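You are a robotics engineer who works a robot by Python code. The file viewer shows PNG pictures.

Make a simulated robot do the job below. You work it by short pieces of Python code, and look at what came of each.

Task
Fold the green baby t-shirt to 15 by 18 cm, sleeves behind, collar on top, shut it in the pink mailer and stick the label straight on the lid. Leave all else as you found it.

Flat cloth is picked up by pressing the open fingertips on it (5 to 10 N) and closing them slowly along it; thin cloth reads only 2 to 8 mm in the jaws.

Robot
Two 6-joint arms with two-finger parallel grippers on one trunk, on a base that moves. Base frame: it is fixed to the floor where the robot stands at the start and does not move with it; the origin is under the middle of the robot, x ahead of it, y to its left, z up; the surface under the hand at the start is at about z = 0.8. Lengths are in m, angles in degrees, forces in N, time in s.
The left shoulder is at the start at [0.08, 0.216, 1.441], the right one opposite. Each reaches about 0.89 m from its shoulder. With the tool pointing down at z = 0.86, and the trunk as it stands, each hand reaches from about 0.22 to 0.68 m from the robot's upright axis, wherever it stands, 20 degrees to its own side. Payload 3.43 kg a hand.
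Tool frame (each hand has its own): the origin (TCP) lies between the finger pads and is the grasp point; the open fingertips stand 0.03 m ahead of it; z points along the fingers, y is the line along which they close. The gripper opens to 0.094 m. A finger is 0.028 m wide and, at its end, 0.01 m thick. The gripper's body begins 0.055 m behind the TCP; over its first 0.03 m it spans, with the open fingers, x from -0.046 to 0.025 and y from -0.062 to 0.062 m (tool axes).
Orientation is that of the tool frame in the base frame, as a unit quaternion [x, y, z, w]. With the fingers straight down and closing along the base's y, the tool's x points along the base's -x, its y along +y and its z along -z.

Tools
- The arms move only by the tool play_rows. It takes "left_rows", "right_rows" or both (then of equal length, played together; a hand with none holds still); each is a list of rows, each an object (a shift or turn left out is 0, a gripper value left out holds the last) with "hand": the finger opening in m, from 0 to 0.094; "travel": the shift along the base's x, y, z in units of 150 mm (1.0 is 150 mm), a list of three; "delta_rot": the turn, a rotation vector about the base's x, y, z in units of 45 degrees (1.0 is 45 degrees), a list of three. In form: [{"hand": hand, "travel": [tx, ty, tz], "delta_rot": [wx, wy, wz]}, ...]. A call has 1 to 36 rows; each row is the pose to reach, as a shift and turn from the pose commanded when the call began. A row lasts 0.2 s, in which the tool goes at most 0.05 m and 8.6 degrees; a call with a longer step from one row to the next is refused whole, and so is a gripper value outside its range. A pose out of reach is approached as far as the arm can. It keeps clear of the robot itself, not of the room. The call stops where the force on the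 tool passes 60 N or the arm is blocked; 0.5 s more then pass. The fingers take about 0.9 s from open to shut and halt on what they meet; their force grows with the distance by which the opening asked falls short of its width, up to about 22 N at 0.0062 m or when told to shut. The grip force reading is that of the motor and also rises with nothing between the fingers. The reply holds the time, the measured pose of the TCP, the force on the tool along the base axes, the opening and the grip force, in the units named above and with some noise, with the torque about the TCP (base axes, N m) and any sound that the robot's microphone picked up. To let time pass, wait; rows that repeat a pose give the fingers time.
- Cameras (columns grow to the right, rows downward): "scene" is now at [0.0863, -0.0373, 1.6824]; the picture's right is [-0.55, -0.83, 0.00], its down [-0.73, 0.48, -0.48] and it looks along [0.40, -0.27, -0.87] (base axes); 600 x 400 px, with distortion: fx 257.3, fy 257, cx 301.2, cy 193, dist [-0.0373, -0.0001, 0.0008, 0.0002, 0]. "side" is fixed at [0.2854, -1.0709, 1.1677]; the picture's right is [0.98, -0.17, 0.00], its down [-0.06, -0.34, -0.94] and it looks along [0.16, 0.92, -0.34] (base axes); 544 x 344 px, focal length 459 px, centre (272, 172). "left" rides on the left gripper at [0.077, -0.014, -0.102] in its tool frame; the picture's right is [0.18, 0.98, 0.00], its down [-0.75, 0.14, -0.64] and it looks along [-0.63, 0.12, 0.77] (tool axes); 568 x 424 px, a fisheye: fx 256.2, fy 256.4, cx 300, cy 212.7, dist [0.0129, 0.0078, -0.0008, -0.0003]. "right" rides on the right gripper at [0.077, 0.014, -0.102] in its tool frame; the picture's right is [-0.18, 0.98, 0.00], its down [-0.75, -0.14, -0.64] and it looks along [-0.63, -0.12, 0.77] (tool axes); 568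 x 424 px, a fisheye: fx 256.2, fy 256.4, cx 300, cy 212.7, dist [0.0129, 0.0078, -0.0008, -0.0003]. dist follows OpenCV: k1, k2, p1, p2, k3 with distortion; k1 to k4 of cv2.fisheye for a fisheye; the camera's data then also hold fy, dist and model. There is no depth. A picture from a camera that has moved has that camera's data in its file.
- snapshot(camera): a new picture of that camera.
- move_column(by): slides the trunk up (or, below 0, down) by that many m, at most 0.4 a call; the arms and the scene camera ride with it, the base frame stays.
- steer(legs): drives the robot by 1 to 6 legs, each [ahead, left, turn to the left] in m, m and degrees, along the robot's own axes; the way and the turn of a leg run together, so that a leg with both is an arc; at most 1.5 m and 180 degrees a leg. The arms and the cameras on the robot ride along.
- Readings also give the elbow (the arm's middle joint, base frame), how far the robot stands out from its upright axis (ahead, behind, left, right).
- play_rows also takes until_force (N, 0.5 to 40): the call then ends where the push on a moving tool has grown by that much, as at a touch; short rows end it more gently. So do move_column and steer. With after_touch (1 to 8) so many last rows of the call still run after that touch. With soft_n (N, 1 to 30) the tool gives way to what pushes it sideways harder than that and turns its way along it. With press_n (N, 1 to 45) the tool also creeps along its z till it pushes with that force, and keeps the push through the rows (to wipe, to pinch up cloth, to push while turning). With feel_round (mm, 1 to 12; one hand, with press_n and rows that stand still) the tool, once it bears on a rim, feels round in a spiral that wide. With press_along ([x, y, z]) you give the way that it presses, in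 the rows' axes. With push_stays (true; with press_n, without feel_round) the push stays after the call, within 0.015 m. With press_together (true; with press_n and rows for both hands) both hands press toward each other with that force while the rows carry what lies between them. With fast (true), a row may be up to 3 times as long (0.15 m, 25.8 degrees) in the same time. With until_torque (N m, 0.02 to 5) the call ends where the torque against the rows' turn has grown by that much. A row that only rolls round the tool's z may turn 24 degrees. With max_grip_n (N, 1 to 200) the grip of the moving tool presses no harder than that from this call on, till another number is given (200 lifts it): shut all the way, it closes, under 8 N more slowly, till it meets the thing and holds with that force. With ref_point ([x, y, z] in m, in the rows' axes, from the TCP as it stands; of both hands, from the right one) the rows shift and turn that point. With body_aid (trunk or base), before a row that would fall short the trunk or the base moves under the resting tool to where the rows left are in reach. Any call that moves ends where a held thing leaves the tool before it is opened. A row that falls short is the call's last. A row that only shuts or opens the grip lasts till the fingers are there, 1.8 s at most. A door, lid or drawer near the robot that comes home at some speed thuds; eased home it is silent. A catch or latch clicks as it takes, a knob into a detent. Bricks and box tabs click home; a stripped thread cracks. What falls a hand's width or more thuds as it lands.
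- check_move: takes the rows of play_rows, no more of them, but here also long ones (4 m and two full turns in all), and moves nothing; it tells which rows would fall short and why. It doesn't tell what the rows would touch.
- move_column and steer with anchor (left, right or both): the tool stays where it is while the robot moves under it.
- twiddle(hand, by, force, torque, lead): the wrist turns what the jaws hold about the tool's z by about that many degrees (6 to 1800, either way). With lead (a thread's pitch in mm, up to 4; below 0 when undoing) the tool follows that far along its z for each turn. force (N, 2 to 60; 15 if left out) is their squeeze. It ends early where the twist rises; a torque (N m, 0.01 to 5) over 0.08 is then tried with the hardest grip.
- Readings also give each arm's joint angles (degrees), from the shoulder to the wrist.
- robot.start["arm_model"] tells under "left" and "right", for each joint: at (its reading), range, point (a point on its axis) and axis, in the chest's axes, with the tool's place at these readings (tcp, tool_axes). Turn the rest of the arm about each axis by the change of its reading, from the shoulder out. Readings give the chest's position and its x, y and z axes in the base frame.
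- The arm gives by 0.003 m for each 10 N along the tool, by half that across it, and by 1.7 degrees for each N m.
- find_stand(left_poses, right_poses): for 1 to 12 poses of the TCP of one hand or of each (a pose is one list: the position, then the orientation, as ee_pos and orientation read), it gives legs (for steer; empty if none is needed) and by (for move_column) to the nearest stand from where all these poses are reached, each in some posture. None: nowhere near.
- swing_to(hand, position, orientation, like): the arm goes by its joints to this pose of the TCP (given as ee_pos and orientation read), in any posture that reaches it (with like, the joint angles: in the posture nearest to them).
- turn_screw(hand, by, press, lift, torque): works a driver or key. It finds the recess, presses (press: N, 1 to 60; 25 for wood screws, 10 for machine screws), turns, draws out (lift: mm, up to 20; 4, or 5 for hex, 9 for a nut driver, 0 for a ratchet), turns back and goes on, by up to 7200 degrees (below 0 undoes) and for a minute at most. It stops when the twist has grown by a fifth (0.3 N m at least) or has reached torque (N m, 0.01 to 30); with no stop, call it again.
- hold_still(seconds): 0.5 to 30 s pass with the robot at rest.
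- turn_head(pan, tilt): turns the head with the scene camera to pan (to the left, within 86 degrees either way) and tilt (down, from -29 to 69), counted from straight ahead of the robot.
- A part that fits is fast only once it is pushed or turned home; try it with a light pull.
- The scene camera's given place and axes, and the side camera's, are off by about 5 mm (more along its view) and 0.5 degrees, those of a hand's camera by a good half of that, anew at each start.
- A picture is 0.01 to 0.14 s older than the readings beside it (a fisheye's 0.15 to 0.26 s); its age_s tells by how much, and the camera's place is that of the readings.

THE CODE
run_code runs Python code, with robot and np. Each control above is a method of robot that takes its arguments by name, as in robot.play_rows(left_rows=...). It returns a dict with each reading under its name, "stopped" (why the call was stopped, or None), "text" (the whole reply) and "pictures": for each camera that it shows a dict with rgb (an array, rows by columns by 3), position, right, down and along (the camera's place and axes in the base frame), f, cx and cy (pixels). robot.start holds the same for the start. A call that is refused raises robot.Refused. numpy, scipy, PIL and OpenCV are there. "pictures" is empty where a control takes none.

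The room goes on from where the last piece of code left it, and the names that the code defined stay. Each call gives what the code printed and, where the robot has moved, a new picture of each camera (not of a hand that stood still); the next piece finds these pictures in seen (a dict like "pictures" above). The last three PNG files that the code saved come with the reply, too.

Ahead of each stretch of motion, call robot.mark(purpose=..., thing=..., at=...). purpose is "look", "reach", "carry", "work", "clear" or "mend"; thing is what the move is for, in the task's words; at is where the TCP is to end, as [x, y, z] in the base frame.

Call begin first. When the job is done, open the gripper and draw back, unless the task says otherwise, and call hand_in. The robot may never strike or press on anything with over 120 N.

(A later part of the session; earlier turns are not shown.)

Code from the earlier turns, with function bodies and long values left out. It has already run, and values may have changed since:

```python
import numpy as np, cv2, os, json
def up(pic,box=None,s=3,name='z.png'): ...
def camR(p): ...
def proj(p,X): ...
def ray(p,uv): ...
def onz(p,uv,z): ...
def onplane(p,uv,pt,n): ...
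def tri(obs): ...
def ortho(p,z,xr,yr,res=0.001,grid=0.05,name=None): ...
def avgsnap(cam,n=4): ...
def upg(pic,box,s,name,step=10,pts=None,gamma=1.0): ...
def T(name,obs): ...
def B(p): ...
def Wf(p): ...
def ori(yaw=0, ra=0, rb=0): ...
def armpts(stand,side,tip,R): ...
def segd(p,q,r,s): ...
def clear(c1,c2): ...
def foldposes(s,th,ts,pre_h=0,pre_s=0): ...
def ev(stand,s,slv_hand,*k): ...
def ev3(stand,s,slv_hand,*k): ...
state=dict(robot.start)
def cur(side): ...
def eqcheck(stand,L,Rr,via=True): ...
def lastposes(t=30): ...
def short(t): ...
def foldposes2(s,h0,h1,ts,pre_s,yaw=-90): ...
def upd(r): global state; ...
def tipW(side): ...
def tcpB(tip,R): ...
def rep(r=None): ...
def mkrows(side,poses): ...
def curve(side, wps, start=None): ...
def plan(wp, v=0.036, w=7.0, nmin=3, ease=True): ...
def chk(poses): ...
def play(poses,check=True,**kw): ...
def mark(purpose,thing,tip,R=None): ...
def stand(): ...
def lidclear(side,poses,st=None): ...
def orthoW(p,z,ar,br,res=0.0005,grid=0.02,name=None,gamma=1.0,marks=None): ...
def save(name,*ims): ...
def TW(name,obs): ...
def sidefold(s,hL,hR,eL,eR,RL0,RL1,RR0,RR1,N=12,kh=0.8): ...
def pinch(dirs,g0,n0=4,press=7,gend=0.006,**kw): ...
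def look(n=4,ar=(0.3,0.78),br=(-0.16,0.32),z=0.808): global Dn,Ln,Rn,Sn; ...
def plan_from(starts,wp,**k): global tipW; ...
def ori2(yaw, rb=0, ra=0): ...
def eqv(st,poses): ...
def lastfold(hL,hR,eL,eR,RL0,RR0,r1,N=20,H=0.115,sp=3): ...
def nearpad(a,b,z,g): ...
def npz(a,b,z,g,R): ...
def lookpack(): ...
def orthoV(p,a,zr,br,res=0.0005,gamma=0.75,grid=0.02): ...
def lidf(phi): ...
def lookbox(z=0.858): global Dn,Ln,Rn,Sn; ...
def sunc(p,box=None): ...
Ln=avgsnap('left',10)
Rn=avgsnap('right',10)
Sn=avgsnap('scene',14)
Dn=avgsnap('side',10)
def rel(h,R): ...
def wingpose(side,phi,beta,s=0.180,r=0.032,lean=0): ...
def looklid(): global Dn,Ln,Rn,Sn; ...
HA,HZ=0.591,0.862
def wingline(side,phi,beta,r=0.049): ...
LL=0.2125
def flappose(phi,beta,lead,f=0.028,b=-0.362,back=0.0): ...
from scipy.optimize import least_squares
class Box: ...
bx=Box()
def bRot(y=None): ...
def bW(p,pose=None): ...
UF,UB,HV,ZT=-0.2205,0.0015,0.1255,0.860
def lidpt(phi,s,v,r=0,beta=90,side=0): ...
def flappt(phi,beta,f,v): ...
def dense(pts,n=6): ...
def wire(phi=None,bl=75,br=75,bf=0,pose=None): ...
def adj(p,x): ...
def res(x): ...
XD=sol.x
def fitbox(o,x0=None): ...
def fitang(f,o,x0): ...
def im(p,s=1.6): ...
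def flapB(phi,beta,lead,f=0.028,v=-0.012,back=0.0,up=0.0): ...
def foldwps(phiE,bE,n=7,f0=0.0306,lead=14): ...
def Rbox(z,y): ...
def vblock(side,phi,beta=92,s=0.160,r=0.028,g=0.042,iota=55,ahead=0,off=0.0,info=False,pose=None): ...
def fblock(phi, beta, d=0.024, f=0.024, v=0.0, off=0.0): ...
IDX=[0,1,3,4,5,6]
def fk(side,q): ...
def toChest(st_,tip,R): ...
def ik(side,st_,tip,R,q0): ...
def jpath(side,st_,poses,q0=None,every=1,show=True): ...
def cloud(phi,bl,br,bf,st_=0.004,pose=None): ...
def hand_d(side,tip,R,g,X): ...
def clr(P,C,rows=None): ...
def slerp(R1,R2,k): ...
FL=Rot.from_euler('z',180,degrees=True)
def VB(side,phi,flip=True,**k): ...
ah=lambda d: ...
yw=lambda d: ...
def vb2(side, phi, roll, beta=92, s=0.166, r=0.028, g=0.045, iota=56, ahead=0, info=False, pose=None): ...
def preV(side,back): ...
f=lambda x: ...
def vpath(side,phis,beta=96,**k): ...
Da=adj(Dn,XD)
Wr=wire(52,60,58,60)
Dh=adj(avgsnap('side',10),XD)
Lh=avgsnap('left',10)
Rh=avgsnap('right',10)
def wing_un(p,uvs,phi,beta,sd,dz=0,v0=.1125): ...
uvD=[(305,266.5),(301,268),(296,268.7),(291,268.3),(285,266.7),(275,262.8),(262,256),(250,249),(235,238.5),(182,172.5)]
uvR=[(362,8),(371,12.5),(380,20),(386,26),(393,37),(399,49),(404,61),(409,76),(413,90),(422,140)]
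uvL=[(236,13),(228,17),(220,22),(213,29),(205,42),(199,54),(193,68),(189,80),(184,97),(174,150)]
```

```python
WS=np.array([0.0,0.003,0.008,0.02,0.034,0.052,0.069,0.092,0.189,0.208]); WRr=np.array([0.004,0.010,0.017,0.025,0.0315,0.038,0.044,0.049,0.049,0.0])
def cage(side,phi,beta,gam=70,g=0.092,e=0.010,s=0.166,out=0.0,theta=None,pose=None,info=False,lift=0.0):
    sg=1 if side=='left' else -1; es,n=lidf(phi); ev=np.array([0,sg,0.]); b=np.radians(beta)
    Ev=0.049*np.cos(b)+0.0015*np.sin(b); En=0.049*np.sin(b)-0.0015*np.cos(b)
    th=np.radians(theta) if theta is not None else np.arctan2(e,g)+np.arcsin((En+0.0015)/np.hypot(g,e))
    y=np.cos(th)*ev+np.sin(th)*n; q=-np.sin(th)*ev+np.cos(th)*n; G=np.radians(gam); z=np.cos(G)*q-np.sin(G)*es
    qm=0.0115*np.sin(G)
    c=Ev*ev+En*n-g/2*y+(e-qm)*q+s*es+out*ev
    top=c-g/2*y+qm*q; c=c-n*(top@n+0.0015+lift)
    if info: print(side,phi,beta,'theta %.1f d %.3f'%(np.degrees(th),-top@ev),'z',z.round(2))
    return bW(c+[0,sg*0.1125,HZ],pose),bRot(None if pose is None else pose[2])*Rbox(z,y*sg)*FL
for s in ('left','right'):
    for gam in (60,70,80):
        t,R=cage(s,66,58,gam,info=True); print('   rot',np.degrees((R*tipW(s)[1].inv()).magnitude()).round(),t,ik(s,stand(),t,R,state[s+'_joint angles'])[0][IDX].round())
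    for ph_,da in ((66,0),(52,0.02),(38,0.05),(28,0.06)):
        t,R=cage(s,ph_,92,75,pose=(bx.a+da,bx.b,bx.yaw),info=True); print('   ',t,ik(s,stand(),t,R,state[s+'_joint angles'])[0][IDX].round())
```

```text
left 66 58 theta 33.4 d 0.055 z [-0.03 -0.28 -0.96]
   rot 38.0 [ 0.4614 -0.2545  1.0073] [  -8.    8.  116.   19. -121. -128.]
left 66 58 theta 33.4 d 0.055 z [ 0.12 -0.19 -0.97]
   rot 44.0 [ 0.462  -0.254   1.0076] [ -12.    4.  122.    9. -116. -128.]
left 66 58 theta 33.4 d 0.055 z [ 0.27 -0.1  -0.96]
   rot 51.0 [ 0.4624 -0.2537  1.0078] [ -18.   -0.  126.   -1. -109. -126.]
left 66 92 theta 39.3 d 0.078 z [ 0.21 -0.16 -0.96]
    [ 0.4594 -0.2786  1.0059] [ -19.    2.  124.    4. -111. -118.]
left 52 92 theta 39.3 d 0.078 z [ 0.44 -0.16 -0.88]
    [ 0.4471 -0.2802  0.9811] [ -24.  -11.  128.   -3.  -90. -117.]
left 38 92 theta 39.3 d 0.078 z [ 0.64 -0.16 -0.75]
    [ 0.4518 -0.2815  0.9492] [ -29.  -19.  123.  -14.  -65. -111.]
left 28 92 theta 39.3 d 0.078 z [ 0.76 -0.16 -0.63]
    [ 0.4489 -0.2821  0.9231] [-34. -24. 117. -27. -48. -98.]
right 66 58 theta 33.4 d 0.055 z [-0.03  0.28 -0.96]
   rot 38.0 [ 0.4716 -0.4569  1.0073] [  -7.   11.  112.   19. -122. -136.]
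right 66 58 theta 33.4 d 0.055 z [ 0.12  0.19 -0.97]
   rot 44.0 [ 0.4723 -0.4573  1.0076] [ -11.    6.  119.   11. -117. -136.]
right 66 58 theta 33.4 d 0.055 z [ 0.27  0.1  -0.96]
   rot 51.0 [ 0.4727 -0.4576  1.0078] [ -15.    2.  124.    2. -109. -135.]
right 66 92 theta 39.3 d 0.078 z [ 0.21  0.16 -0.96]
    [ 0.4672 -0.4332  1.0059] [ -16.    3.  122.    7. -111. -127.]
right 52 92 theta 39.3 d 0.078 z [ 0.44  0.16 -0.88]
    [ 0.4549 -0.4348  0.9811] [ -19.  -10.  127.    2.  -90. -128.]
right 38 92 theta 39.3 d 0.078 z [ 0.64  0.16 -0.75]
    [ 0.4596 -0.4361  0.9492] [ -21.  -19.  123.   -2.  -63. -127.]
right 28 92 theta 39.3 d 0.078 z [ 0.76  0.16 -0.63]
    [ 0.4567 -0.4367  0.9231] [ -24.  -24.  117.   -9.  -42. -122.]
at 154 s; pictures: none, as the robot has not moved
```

```python
def fingers_lid(side,t,R,g,phi,pose=None):
    sg=1 if side=='left' else -1; es,n=lidf(phi); a,b,y=pose if pose is not None else (bx.a,bx.b,bx.yaw); o=[]
    for sn in (sg,-sg):
        pts=np.array([t+R.apply([u,sn*(g/2+k),0]) for u in (-.0115,.0115) for k in (0,.01)]); q=bRot(y).inv().apply(pts-[a,b,HZ]); o.append(np.c_[q@es,sg*q[:,1]-0.1125,q@n])
    T=o[0][np.argmax(o[0][:,2])]; Wg=o[1][np.argmin(o[1][:,1]*0.866-o[1][:,2]*0.5)]
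    return 'top s%.3f d%.3f phiT %.1f | wing s%.3f v%.3f n%.3f gap60 %.4f'%(T[0],-T[1],phi+np.degrees(np.arctan2(-T[2]-0.0015,T[0])),*Wg,Wg[1]*0.866-Wg[2]*0.5-0.0015)
W3={}
for s in ('left','right'):
    sg=1 if s=='left' else -1; t0,R0_=tipW(s); t1,R1=cage(s,66,58,80,s=0.170,out=0.007); g0=0.040; ev=bRot().apply([0,sg,0])
    T0=t0+R0_.apply([0,sg*g0/2,0]); T1=t1+R1.apply([0,sg*0.046,0]); w=[]
    for k,kr,kg,kt in ((0.25,0.2,0.22,0.12),(0.5,0.48,0.52,0.42),(0.75,0.78,0.82,0.78),(1,1,1,1)):
        R=slerp(R0_,R1,kr); g=g0+(0.092-g0)*kg; T=T0+(T1-T0)*kt; w.append((T-R.apply([0,sg*g/2,0]),R,g))
    W3[s]=w
P=plan(W3,v=0.015,w=5.5); print(len(P['left']),short(chk(P)))
for s in ('left','right'):
    print(fingers_lid(s,*tipW(s),0.04,66))
    for t,R,g in P[s]: print(fingers_lid(s,t,R,g,66),round(g,3))
C=cloud(66,60,58,60); clr(P,{k:C[k] for k in ('flap','box')}); clr({s:P[s][-1:] for s in P},{k:C[k] for k in ('wl','wr')})
```

```text
11 ok
top s0.133 d0.020 phiT 69.5 | wing s0.116 v-0.000 n0.021 gap60 -0.0119
top s0.134 d0.021 phiT 69.2 | wing s0.117 v0.001 n0.022 gap60 -0.0115 0.042
top s0.136 d0.023 phiT 69.0 | wing s0.118 v0.005 n0.026 gap60 -0.0104 0.048
top s0.139 d0.026 phiT 68.7 | wing s0.120 v0.008 n0.030 gap60 -0.0097 0.054
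top s0.143 d0.029 phiT 68.2 | wing s0.125 v0.011 n0.034 gap60 -0.0089 0.06
top s0.148 d0.032 phiT 67.8 | wing s0.130 v0.014 n0.037 gap60 -0.0079 0.065
top s0.153 d0.035 phiT 67.4 | wing s0.136 v0.017 n0.040 gap60 -0.0068 0.071
top s0.158 d0.038 phiT 67.0 | wing s0.144 v0.020 n0.043 gap60 -0.0057 0.076
top s0.163 d0.042 phiT 66.7 | wing s0.152 v0.023 n0.045 gap60 -0.0044 0.081
top s0.167 d0.044 phiT 66.4 | wing s0.160 v0.025 n0.047 gap60 -0.0031 0.086
top s0.170 d0.047 phiT 66.1 | wing s0.168 v0.028 n0.048 gap60 -0.0018 0.09
top s0.172 d0.048 phiT 66.0 | wing s0.172 v0.029 n0.049 gap60 -0.0012 0.092
top s0.133 d0.022 phiT 70.2 | wing s0.116 v-0.002 n0.019 gap60 -0.0125
top s0.134 d0.023 phiT 69.9 | wing s0.116 v-0.000 n0.020 gap60 -0.0120 0.042
top s0.136 d0.025 phiT 69.6 | wing s0.117 v0.003 n0.024 gap60 -0.0109 0.048
top s0.139 d0.027 phiT 69.2 | wing s0.120 v0.006 n0.028 gap60 -0.0100 0.054
top s0.143 d0.030 phiT 68.7 | wing s0.124 v0.010 n0.032 gap60 -0.0091 0.06
top s0.148 d0.033 phiT 68.2 | wing s0.130 v0.013 n0.035 gap60 -0.0080 0.065
top s0.153 d0.036 phiT 67.7 | wing s0.136 v0.016 n0.039 gap60 -0.0069 0.071
top s0.158 d0.039 phiT 67.2 | wing s0.144 v0.019 n0.042 gap60 -0.0057 0.076
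top s0.162 d0.042 phiT 66.8 | wing s0.152 v0.022 n0.044 gap60 -0.0044 0.081
top s0.167 d0.045 phiT 66.4 | wing s0.160 v0.025 n0.047 gap60 -0.0031 0.086
top s0.170 d0.047 phiT 66.1 | wing s0.168 v0.028 n0.048 gap60 -0.0018 0.09
top s0.172 d0.048 phiT 66.0 | wing s0.172 v0.029 n0.049 gap60 -0.0012 0.092
left 0:36flap/body 1:29flap/body 2:22flap/body 3:19flap/body 4:17flap/body 5:15flap/body 6:14flap/f+ 7:11flap/f+ 8:9flap/f+ 9:6flap/f+ 10:6flap/f+
right 0:37flap/body 1:29flap/body 2:22flap/body 3:19flap/body 4:16flap/body 5:15flap/body 6:15flap/body 7:12flap/f- 8:9flap/f- 9:6flap/f- 10:6flap/f-
left 0:7wl/f-
right 0:6wr/f+
at 154 s; pictures: scene, side
```

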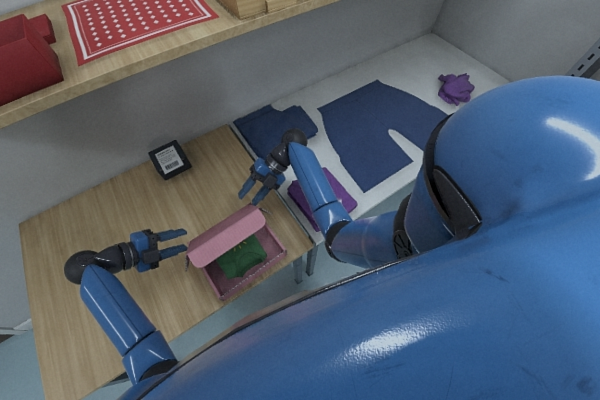

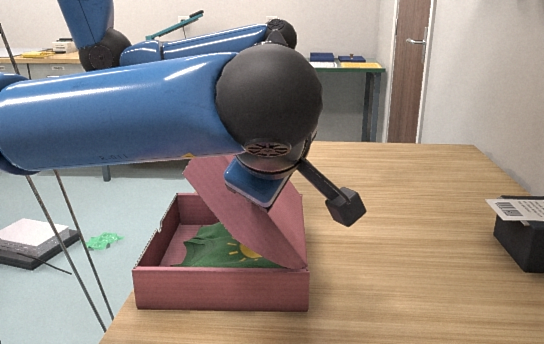

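```python
W3={}
for s in ('left','right'):
    sg=1 if s=='left' else -1; t0,R0_=tipW(s); t1,R1=cage(s,66,58,80,s=0.170,out=0.008); g0=0.040; ev=bRot().apply([0,sg,0])
    T0=t0+R0_.apply([0,sg*g0/2,0]); T1=t1+R1.apply([0,sg*0.046,0]); w=[]
    for kr,kg,kt,ko in ((0.3,0.16,0.10,0.002),(0.62,0.46,0.38,0.006),(0.88,0.80,0.75,0.006),(1,1,1,0)):
        R=slerp(R0_,R1,kr); g=g0+(0.092-g0)*kg; T=T0+(T1-T0)*kt+ko*ev; w.append((T-R.apply([0,sg*g/2,0]),R,g))
    W3[s]=w
P=plan(W3,v=0.015,w=5.5); print(len(P['left']),short(chk(P)))
for t,R,g in P['left']: print(fingers_lid('left',t,R,g,66),round(g,3))
mark('mend','pink mailer: new hold on lid and wings after they slipped',*W3['right'][-1][:2])
r=play(P)
looklid(); Da=adj(Dn,XD); Wr=wire(66,60,58,60)
save('a.png',upg(Ln,(60,0,460,300),2.3,None,20,Wr,0.7),upg(Rn,(140,0,540,300),2.3,None,20,Wr,0.7))
save('b.png',upg(Da,(110,40,350,325),4,None,10,Wr,0.8),upg(Sn,(140,160,300,310),6,None,10,Wr,0.8))
```

```text
11 ok
top s0.133 d0.020 phiT 69.3 | wing s0.117 v0.001 n0.021 gap60 -0.0111 0.041
top s0.134 d0.021 phiT 69.2 | wing s0.117 v0.004 n0.023 gap60 -0.0093 0.044
top s0.136 d0.022 phiT 69.0 | wing s0.119 v0.007 n0.024 gap60 -0.0073 0.047
top s0.137 d0.023 phiT 68.8 | wing s0.121 v0.011 n0.026 gap60 -0.0051 0.051
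top s0.140 d0.023 phiT 68.5 | wing s0.125 v0.016 n0.029 gap60 -0.0023 0.056
top s0.144 d0.024 phiT 68.0 | wing s0.130 v0.020 n0.032 gap60 0.0001 0.061
top s0.149 d0.027 phiT 67.6 | wing s0.137 v0.024 n0.035 gap60 0.0015 0.067
top s0.154 d0.031 phiT 67.2 | wing s0.145 v0.028 n0.039 gap60 0.0028 0.073
top s0.160 d0.034 phiT 66.7 | wing s0.154 v0.031 n0.043 gap60 0.0040 0.08
top s0.168 d0.042 phiT 66.2 | wing s0.166 v0.031 n0.047 gap60 0.0022 0.088
top s0.172 d0.047 phiT 66.0 | wing s0.172 v0.030 n0.049 gap60 -0.0003 0.092
stopped: None | clock 157.1 | ["left joints allow a turn about the tool's z of: [40.0, -300.0]", "right joints allow a turn about the tool's z of: [300.0, -30.0]"]
  left tip [ 0.4611 -0.2462  1.0112] z [ 0.28 -0.08 -0.96] gap 0.092 gripF 0.0 F [-1.8  0.1 -1.6]
  right tip [ 0.4711 -0.4647  1.0114] z [ 0.27  0.11 -0.96] gap 0.0917 gripF 0.1 F [ 1.4 -0.7 -0.9]
at 157 s; pictures: scene, right, left, side, a.png, b.png
```

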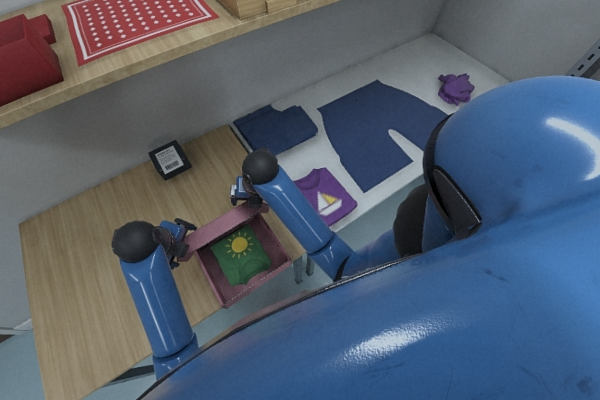

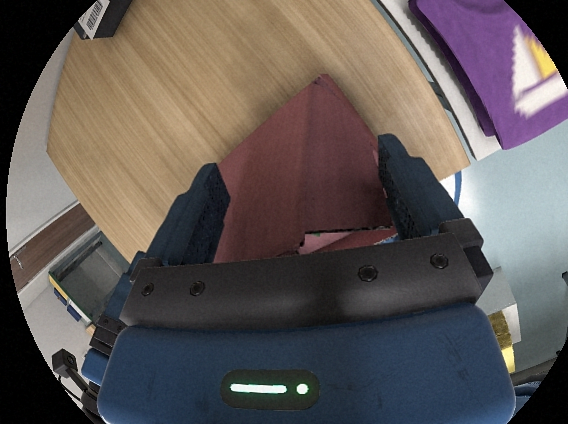

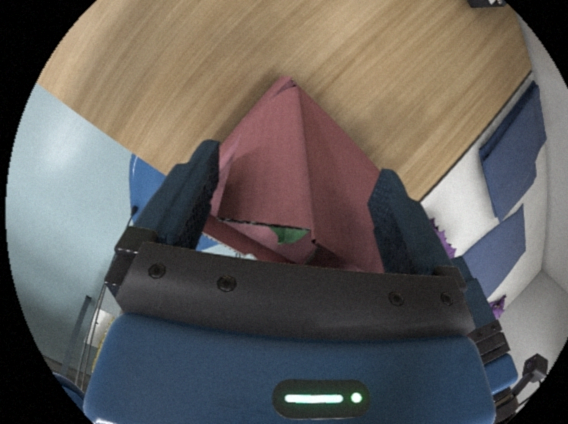

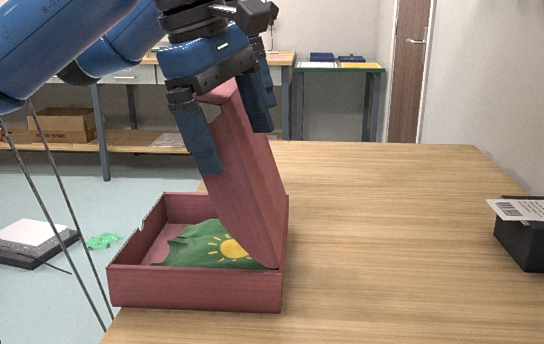

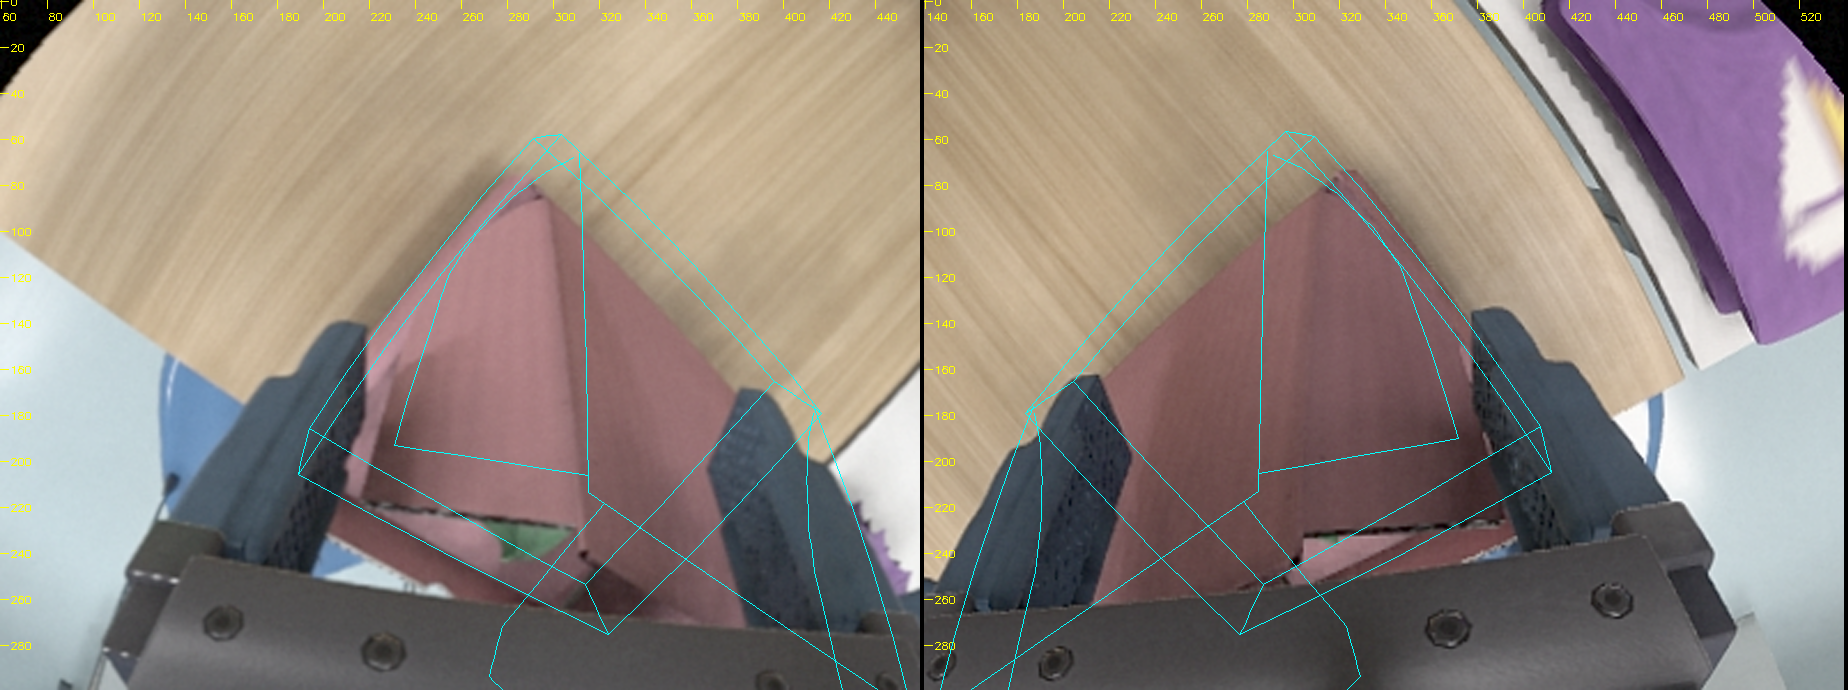

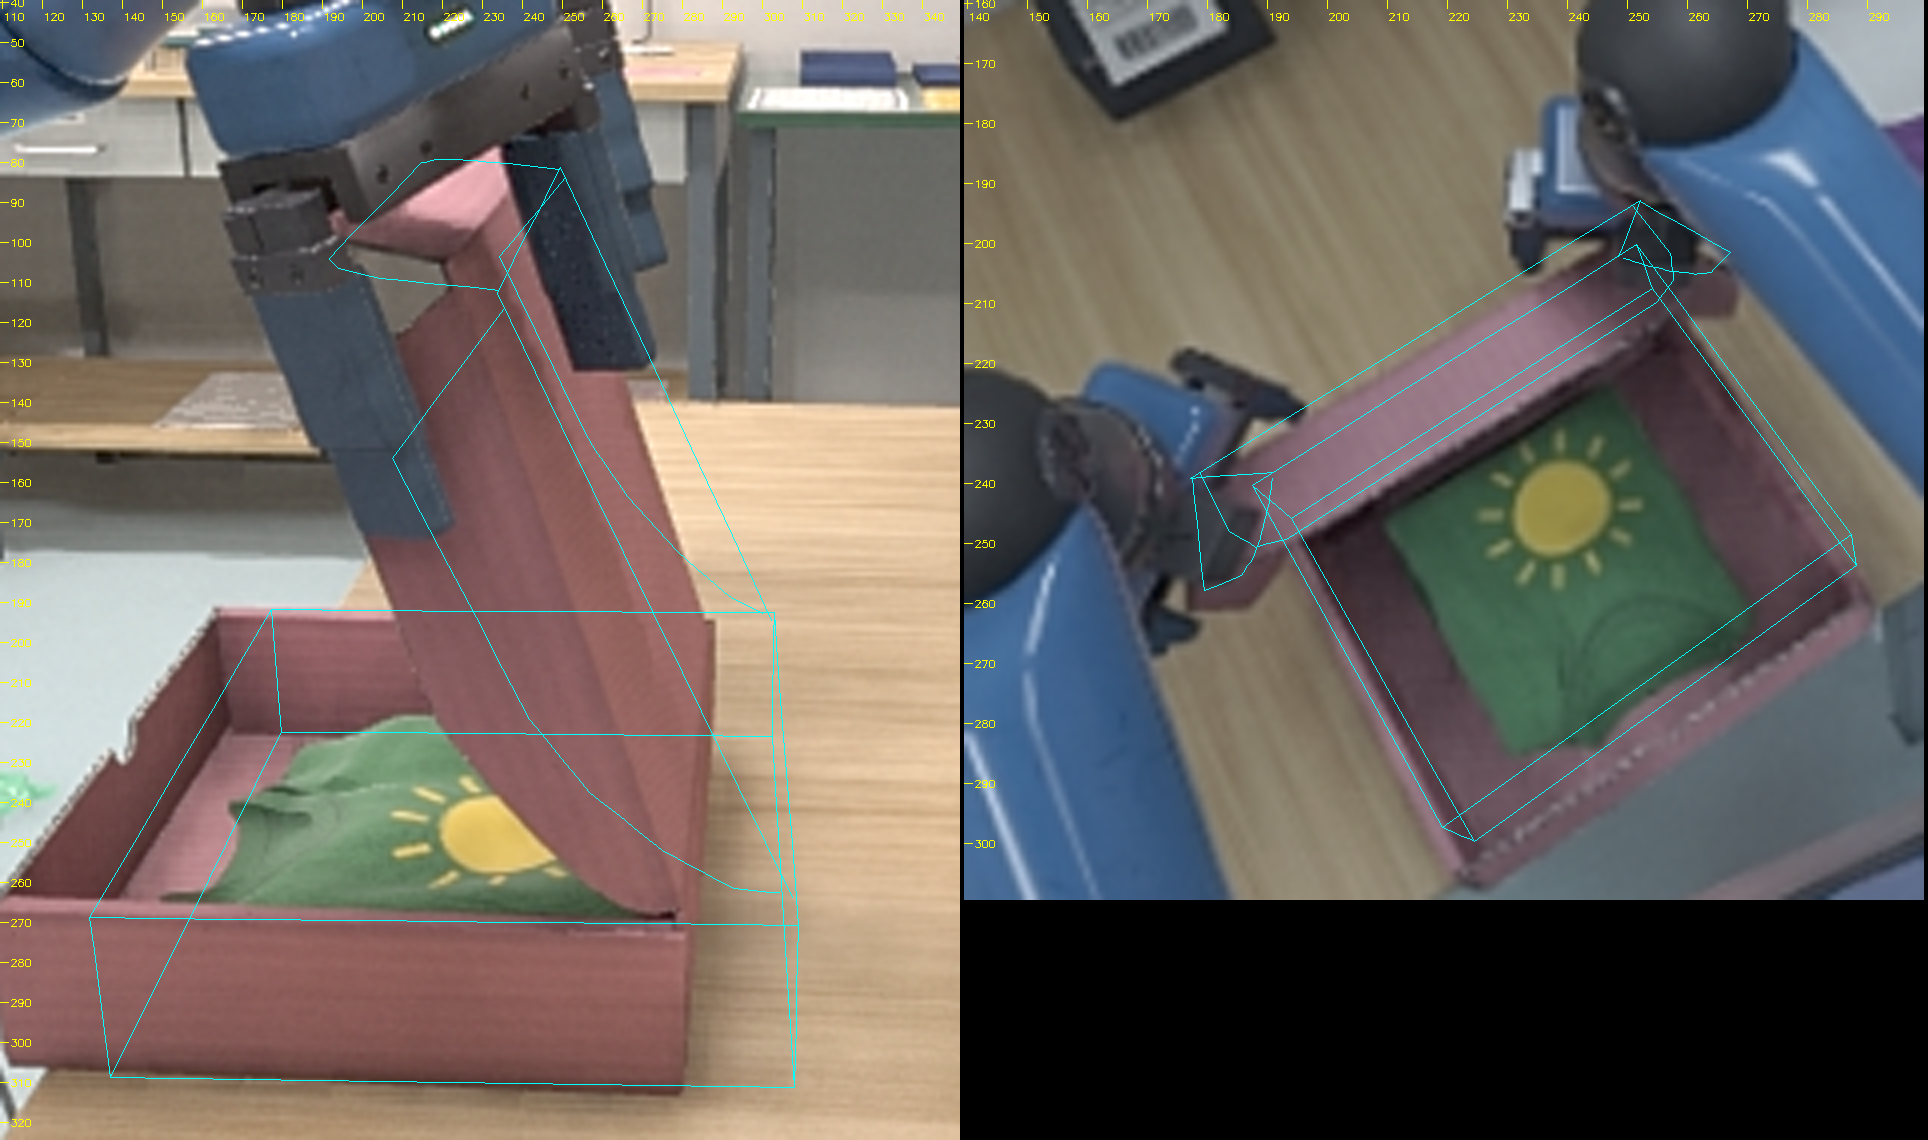

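```python
save('a.png',upg(Ln,(170,60,420,280),3.8,None,10,None,0.65),upg(Rn,(180,60,430,280),3.8,None,10,None,0.6))
upg(Da,(95,60,310,325),5,'b.png',10,None,0.75);
```

```text
at 157 s; pictures: a.png, b.png
```

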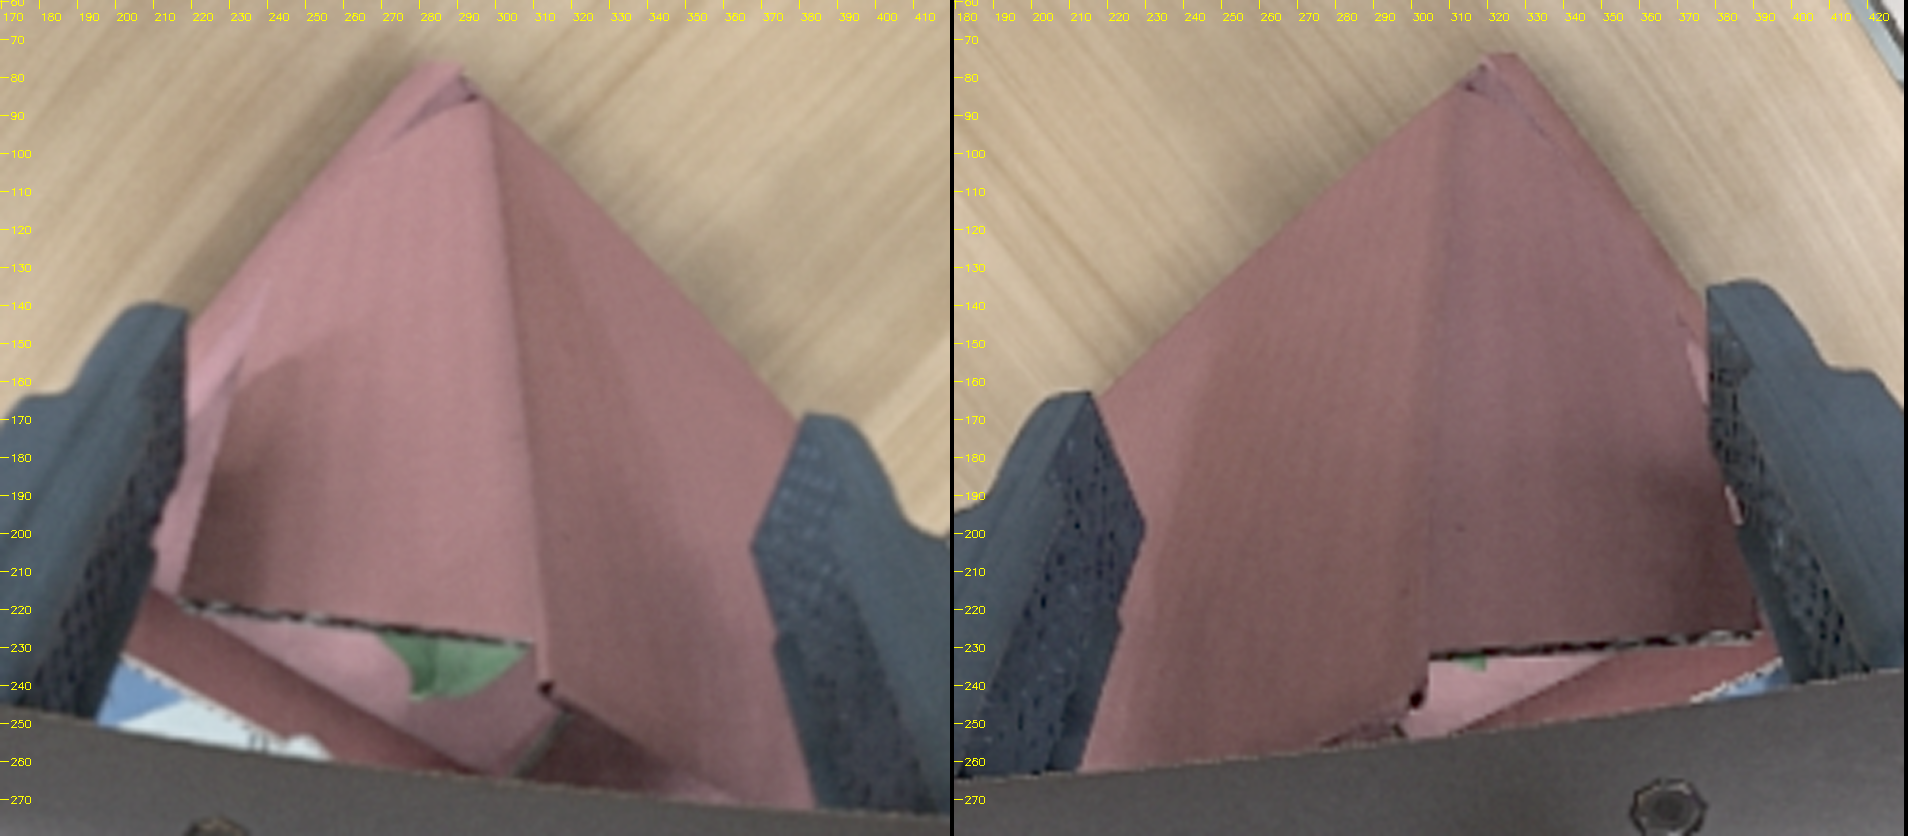

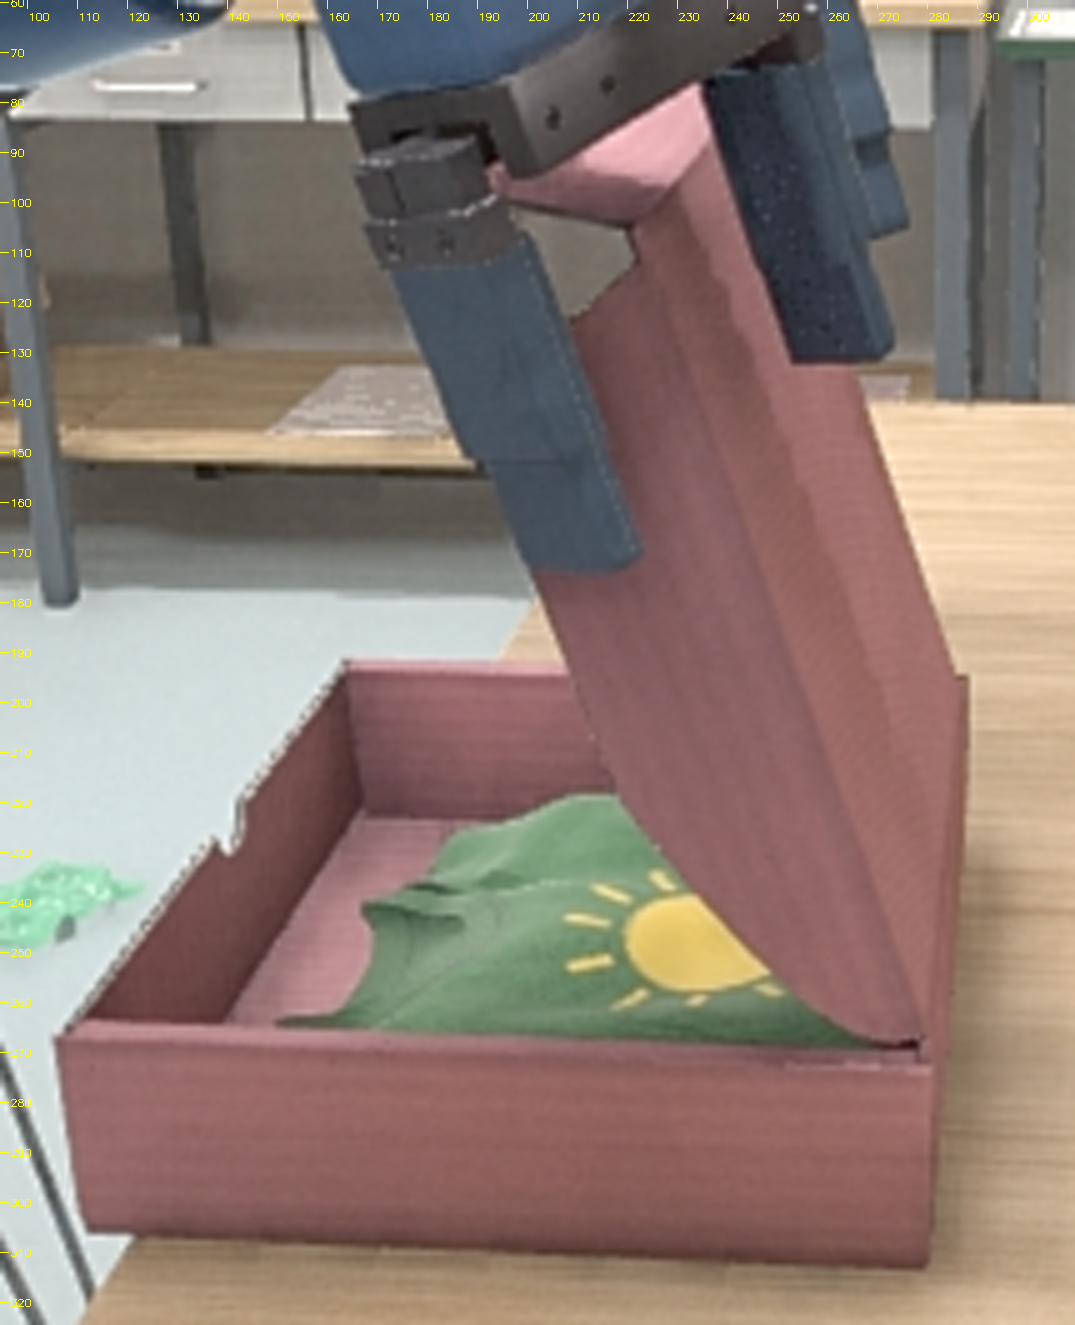

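```python
ob=[(Da,lambda x:[UF,-HV,ZT],(105.5,266.5)),(Da,lambda x:[UB,-HV,ZT],(280.5,273)),(Da,lambda x:[UF,-HV,.8],(111.5,306)),(Da,lambda x:[UB,-HV,.8],(280,313)),(Da,lambda x:[UF,HV,ZT],(163,191.3)),(Da,lambda x:[UB,HV,ZT],(288,194.3)),
    (Ln,lambda x:[UB,HV,ZT],(290,77.5)),(Rn,lambda x:[UB,-HV,ZT],(320,75)),
    (Ln,lambda x:lidpt(x[3],.208,.1125),(310,229)),(Ln,lambda x:lidpt(x[3],.189,.1125,.049,x[4],1),(217,218.5)),
    (Rn,lambda x:lidpt(x[3],.208,-.1125),(305,232.5)),(Rn,lambda x:lidpt(x[3],.189,-.1125,.049,x[5],-1),(391.5,226)),(Da,lambda x:lidpt(x[3],LL,-.1125),(221,105))]
f=lambda x:np.concatenate([proj(p,B(bW(X(x),x[:3])))-uv for p,X,uv in ob])
s=least_squares(f,[0.515,bx.b,0,74,60,58],x_scale=[.001,.001,.3,.3,1,1]); print(s.x,s.fun.round(1)); bx.a,bx.b,bx.yaw,phN,blN,brN=s.x
for sd,sg,be_ in (('left',1,blN),('right',-1,brN)):
    t,R=tipW(sd); print(sd,fingers_lid(sd,t,R,0.092,phN))
    print(' wing edge in tool',R.inv().apply(bW([lidpt(phN,s_,sg*.1125,.049,be_,sg) for s_ in (0.15,0.16,0.17,0.189)])-t))
C=cloud(phN,blN,brN,60); 
for k in C: print(k,[{h:round(d*1000,1) for h,d in hand_d(sd,*tipW(sd),0.092,C[k]).items()} for sd in ('left','right')])
Wr=wire(phN,blN,brN,60)
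save('a.png',upg(Ln,(170,60,420,280),3.8,None,10,Wr,0.65),upg(Rn,(180,60,430,280),3.8,None,10,Wr,0.6))
upg(Da,(95,60,310,325),4,'b.png',10,Wr,0.75);
```

```text
[ 0.5176 -0.3568  1.4154 71.7223 56.8052 58.7523] [ 0.3  1.1  1.  -0.9  0.4  1.4  1.6 -0.4 -0.9  0.1 -0.8 -1.  -0.3  0.3 -0.6  1.8  0.9  1.2  1.8 -1.1 -0.7  2.5  0.   0.  -0.1  1.5]
left top s0.162 d0.045 phiT 75.6 | wing s0.157 v0.031 n0.040 gap60 0.0052
 wing edge in tool [[-0.014  -0.0438  0.0075]
 [-0.0149 -0.0432 -0.0025]
 [-0.0157 -0.0427 -0.0124]
 [-0.0173 -0.0418 -0.0313]]
right top s0.161 d0.051 phiT 76.5 | wing s0.155 v0.027 n0.034 gap60 0.0049
 wing edge in tool [[-0.0186  0.0492  0.0057]
 [-0.0195  0.0485 -0.0042]
 [-0.0204  0.0478 -0.0141]
 [-0.0222  0.0466 -0.033 ]]
lid [{'f+': np.float64(11.4), 'f-': np.float64(48.0), 'body': np.float64(31.1)}, {'f+': np.float64(40.9), 'f-': np.float64(13.9), 'body': np.float64(29.5)}]
wl [{'f+': np.float64(41.6), 'f-': np.float64(4.1), 'body': np.float64(38.4)}, {'f+': np.float64(254.3), 'f-': np.float64(162.8), 'body': np.float64(158.3)}]
wr [{'f+': np.float64(168.4), 'f-': np.float64(258.9), 'body': np.float64(161.8)}, {'f+': np.float64(5.9), 'f-': np.float64(47.8), 'body': np.float64(36.8)}]
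flap [{'f+': np.float64(12.5), 'f-': np.float64(41.6), 'body': np.float64(9.9)}, {'f+': np.float64(38.3), 'f-': np.float64(15.0), 'body': np.float64(8.9)}]
box [{'f+': np.float64(164.6), 'f-': np.float64(138.9), 'body': np.float64(211.1)}, {'f+': np.float64(138.3), 'f-': np.float64(164.4), 'body': np.float64(211.1)}]
at 157 s; pictures: a.png, b.png
```

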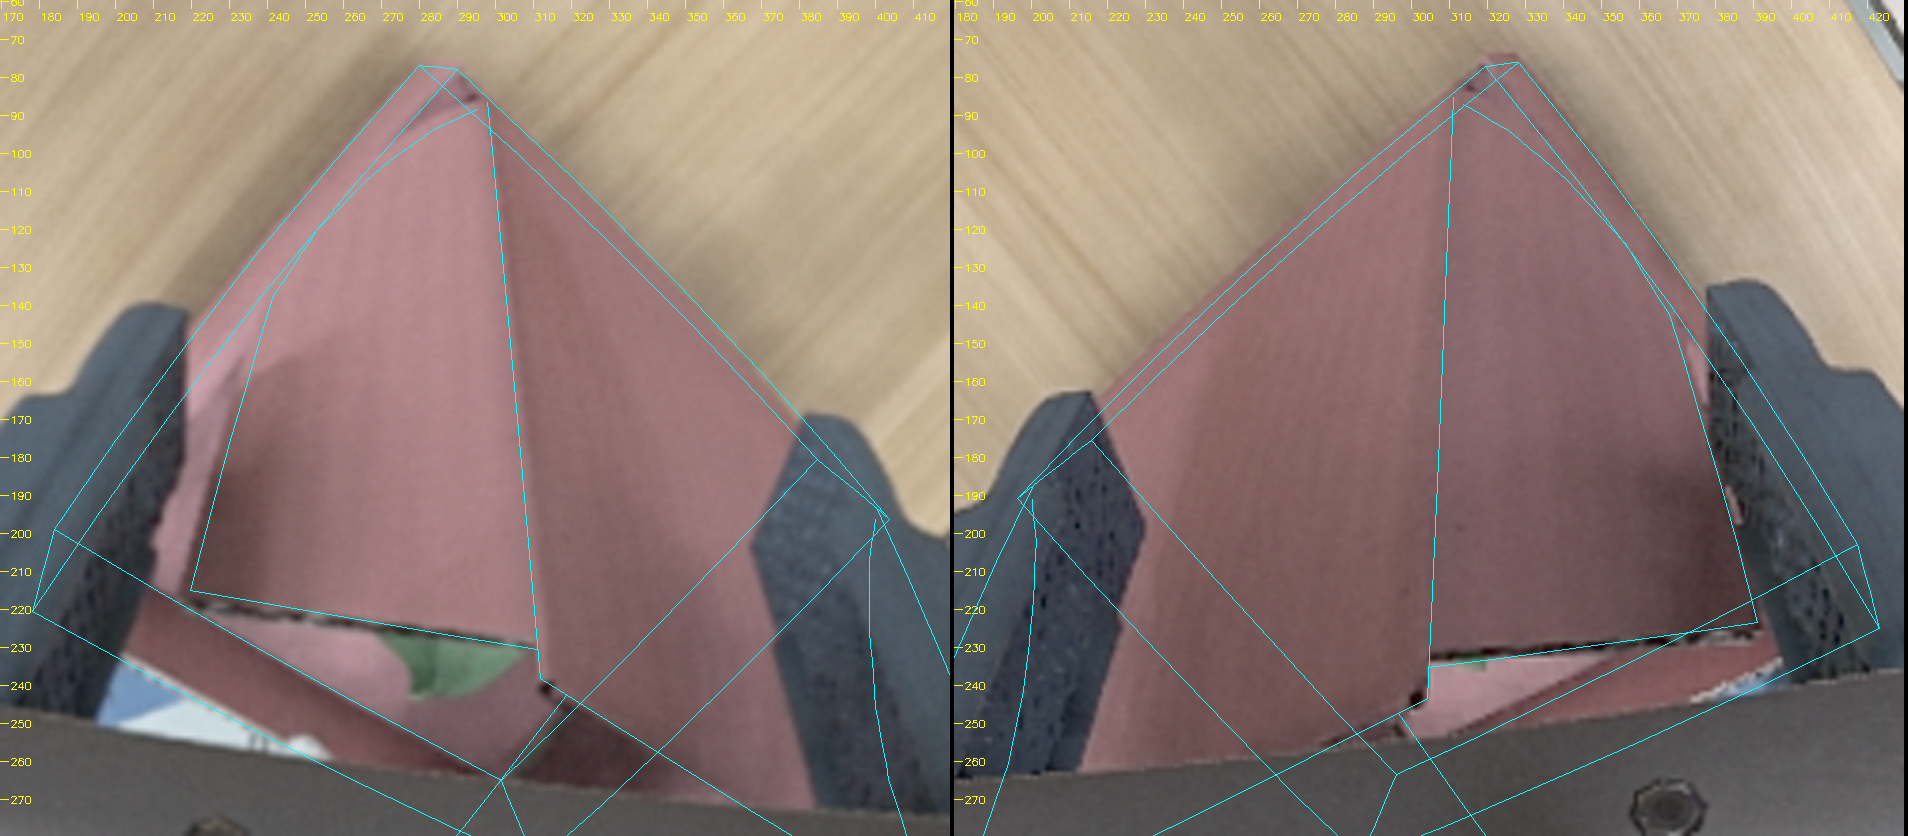

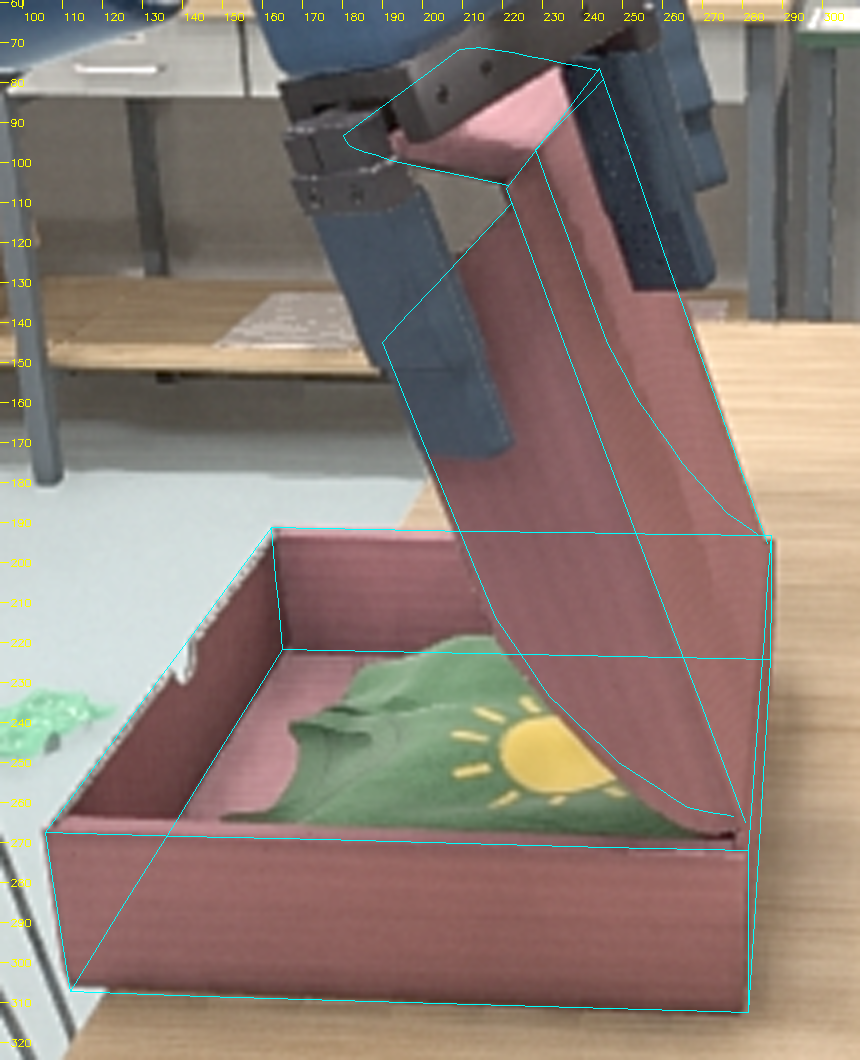

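```python
KC=dict(e=0.014,s=0.168)
W4={}
for sd,sg,be_ in (('left',1,blN),('right',-1,brN)):
    t0,R0_=tipW(sd); ev=bRot().apply([0,sg,0])
    t1,R1=cage(sd,phN,57.5,86,out=0.007,lift=0.004,**KC); t2,R2=cage(sd,phN,57.5,86,out=0.002,**KC)
    tm=(t0+t1)/2; tm=tm+ev*(max((t1-tm)@ev,0)+0.001)
    W4[sd]=[(tm,slerp(R0_,R1,0.5),None),(t1,R1,None),(t2,R2,None)]+[(*cage(sd,phN-k,b_,86-k,info=sd=='left',**KC),None) for b_,k in ((66,0.3),(75,0.6),(84,1),(93,1.5))]
    print(sd,t0,[w[0] for w in W4[sd]])
P=plan(W4,v=0.0065,w=2.5); print(len(P['left']),short(chk(P)))
clr({s:P[s][:6] for s in P},{k:C[k] for k in ('wl','wr')}); clr(P,{k:C[k] for k in ('flap',)})
LOW={sd:[(*cage(sd,p_,93,g_,**KC),None) for p_,g_ in ((70,84.5),(60,78),(50,70),(40,62),(32,55))] for sd in ('left','right')}
print(short(chk(LOW)))
for sd in LOW: jpath(sd,stand(),LOW[sd])
print([round(clear(armpts(stand(),'left',*a[:2])[0],armpts(stand(),'right',*b[:2])[0]),3) for a,b in zip(LOW['left'],LOW['right'])])
```

```text
left 71.42229834207706 66 theta 38.0 d 0.060 z [ 0.26 -0.05 -0.96]
left 71.12229834207706 75 theta 40.0 d 0.065 z [ 0.26 -0.05 -0.96]
left 70.72229834207705 84 theta 41.2 d 0.072 z [ 0.27 -0.06 -0.96]
left 70.22229834207705 93 theta 41.5 d 0.079 z [ 0.27 -0.06 -0.96]
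left [ 0.4611 -0.2462  1.0112] [array([ 0.456 , -0.2472,  1.0145]), array([ 0.451 , -0.2503,  1.0178]), array([ 0.4473, -0.2553,  1.0165]), array([ 0.4448, -0.2626,  1.0156]), array([ 0.4428, -0.2689,  1.0147]), array([ 0.4411, -0.2759,  1.0139]), array([ 0.4397, -0.2834,  1.0132])]
right [ 0.4711 -0.4647  1.0114] [array([ 0.4638, -0.4674,  1.0146]), array([ 0.4563, -0.4665,  1.0178]), array([ 0.4524, -0.4616,  1.0165]), array([ 0.4496, -0.4545,  1.0156]), array([ 0.4472, -0.4484,  1.0147]), array([ 0.4451, -0.4415,  1.0139]), array([ 0.4434, -0.434 ,  1.0132])]
10 ok
left 0:4wl/f- 1:4wl/f- 2:4wl/f- 3:3wl/f- 4:0wl/f- 5:-2wl/f-
right 0:5wr/f+ 1:3wr/f+ 2:4wr/f+ 3:4wr/f+ 4:1wr/f+ 5:-2wr/f+
left 0:11flap/body 1:9flap/f+ 2:7flap/f+ 3:4flap/f+ 4:1flap/f+ 5:1flap/f+ 6:1flap/f+ 7:-0flap/f+ 8:-1flap/f+ 9:-1flap/f+
right 0:10flap/body 1:11flap/f- 2:7flap/f- 3:4flap/f- 4:1flap/f- 5:1flap/f- 6:1flap/f- 7:-0flap/f- 8:-1flap/f- 9:-1flap/f-
ok
l 0 [ -26.   -1.  128.   -4. -111. -113.] 
l 1 [ -27.  -10.  133.   -3. -100. -113.] 
l 2 [ -27.  -19.  134.    0.  -87. -114.] 
l 3 [ -25.  -27.  133.    4.  -73. -119.] 
l 4 [ -23.  -31.  130.    9.  -63. -126.] 
r 0 [ -23.   -1.  128.   -2. -111. -120.] 
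r 1 [ -22.  -10.  133.    0. -100. -120.] 
r 2 [ -20.  -19.  134.    5.  -88. -124.] 
r 3 [ -18.  -26.  132.   11.  -75. -131.] 
r 4 [ -14.  -30.  129.   18.  -66. -141.] 
[np.float64(0.029), np.float64(0.046), np.float64(0.066), np.float64(0.085), np.float64(0.1)]
at 157 s; pictures: scene, side
```

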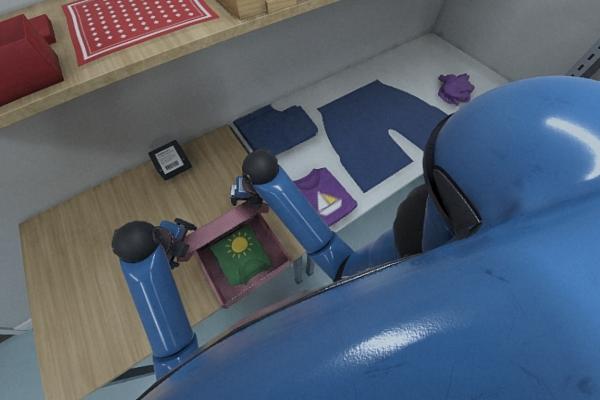

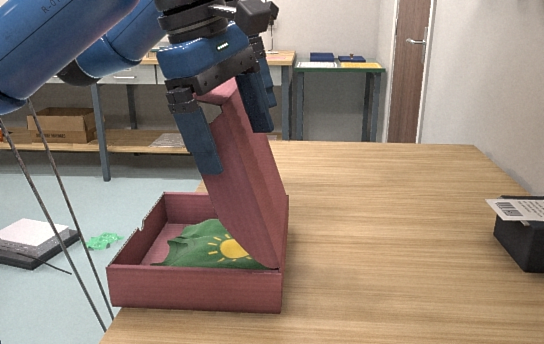

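```python
for sd,sg in (('left',1),('right',-1)):
    ev=bRot().apply([0,sg,0]); w=W4[sd]; w[0]=(w[0][0]+0.003*ev,)+w[0][1:]; w[1]=(w[1][0]+0.003*ev,)+w[1][1:]
P=plan(W4,v=0.006,w=2.5); print(len(P['left']))
mark('work','pink mailer: press the lid wings square',*W4['right'][-1][:2])
r=play(P)
looklid(); Da=adj(Dn,XD); Wr=wire(phN-1.5,93,93,60)
save('a.png',upg(Ln,(170,40,430,280),3.6,None,10,Wr,0.65),upg(Rn,(170,40,430,280),3.6,None,10,Wr,0.6))
save('b.png',upg(Da,(85,40,325,325),4,None,10,Wr,0.8),upg(Sn,(150,170,310,320),6,None,10,Wr,0.8))
```

```text
11
stopped: None | clock 159.7 | ["left joints allow a turn about the tool's z of: [50.0, -280.0]", "right joints allow a turn about the tool's z of: [290.0, -50.0]"]
  left tip [ 0.4404 -0.2827  1.0131] z [ 0.27 -0.05 -0.96] gap 0.0924 gripF 1.2 F [-0.7  5.1 -0.1]
  right tip [ 0.4432 -0.4341  1.0131] z [ 0.26  0.07 -0.96] gap 0.0924 gripF 0.5 F [ 0.2 -3.4 -0.1]
at 160 s; pictures: scene, right, left, side, a.png, b.png
```

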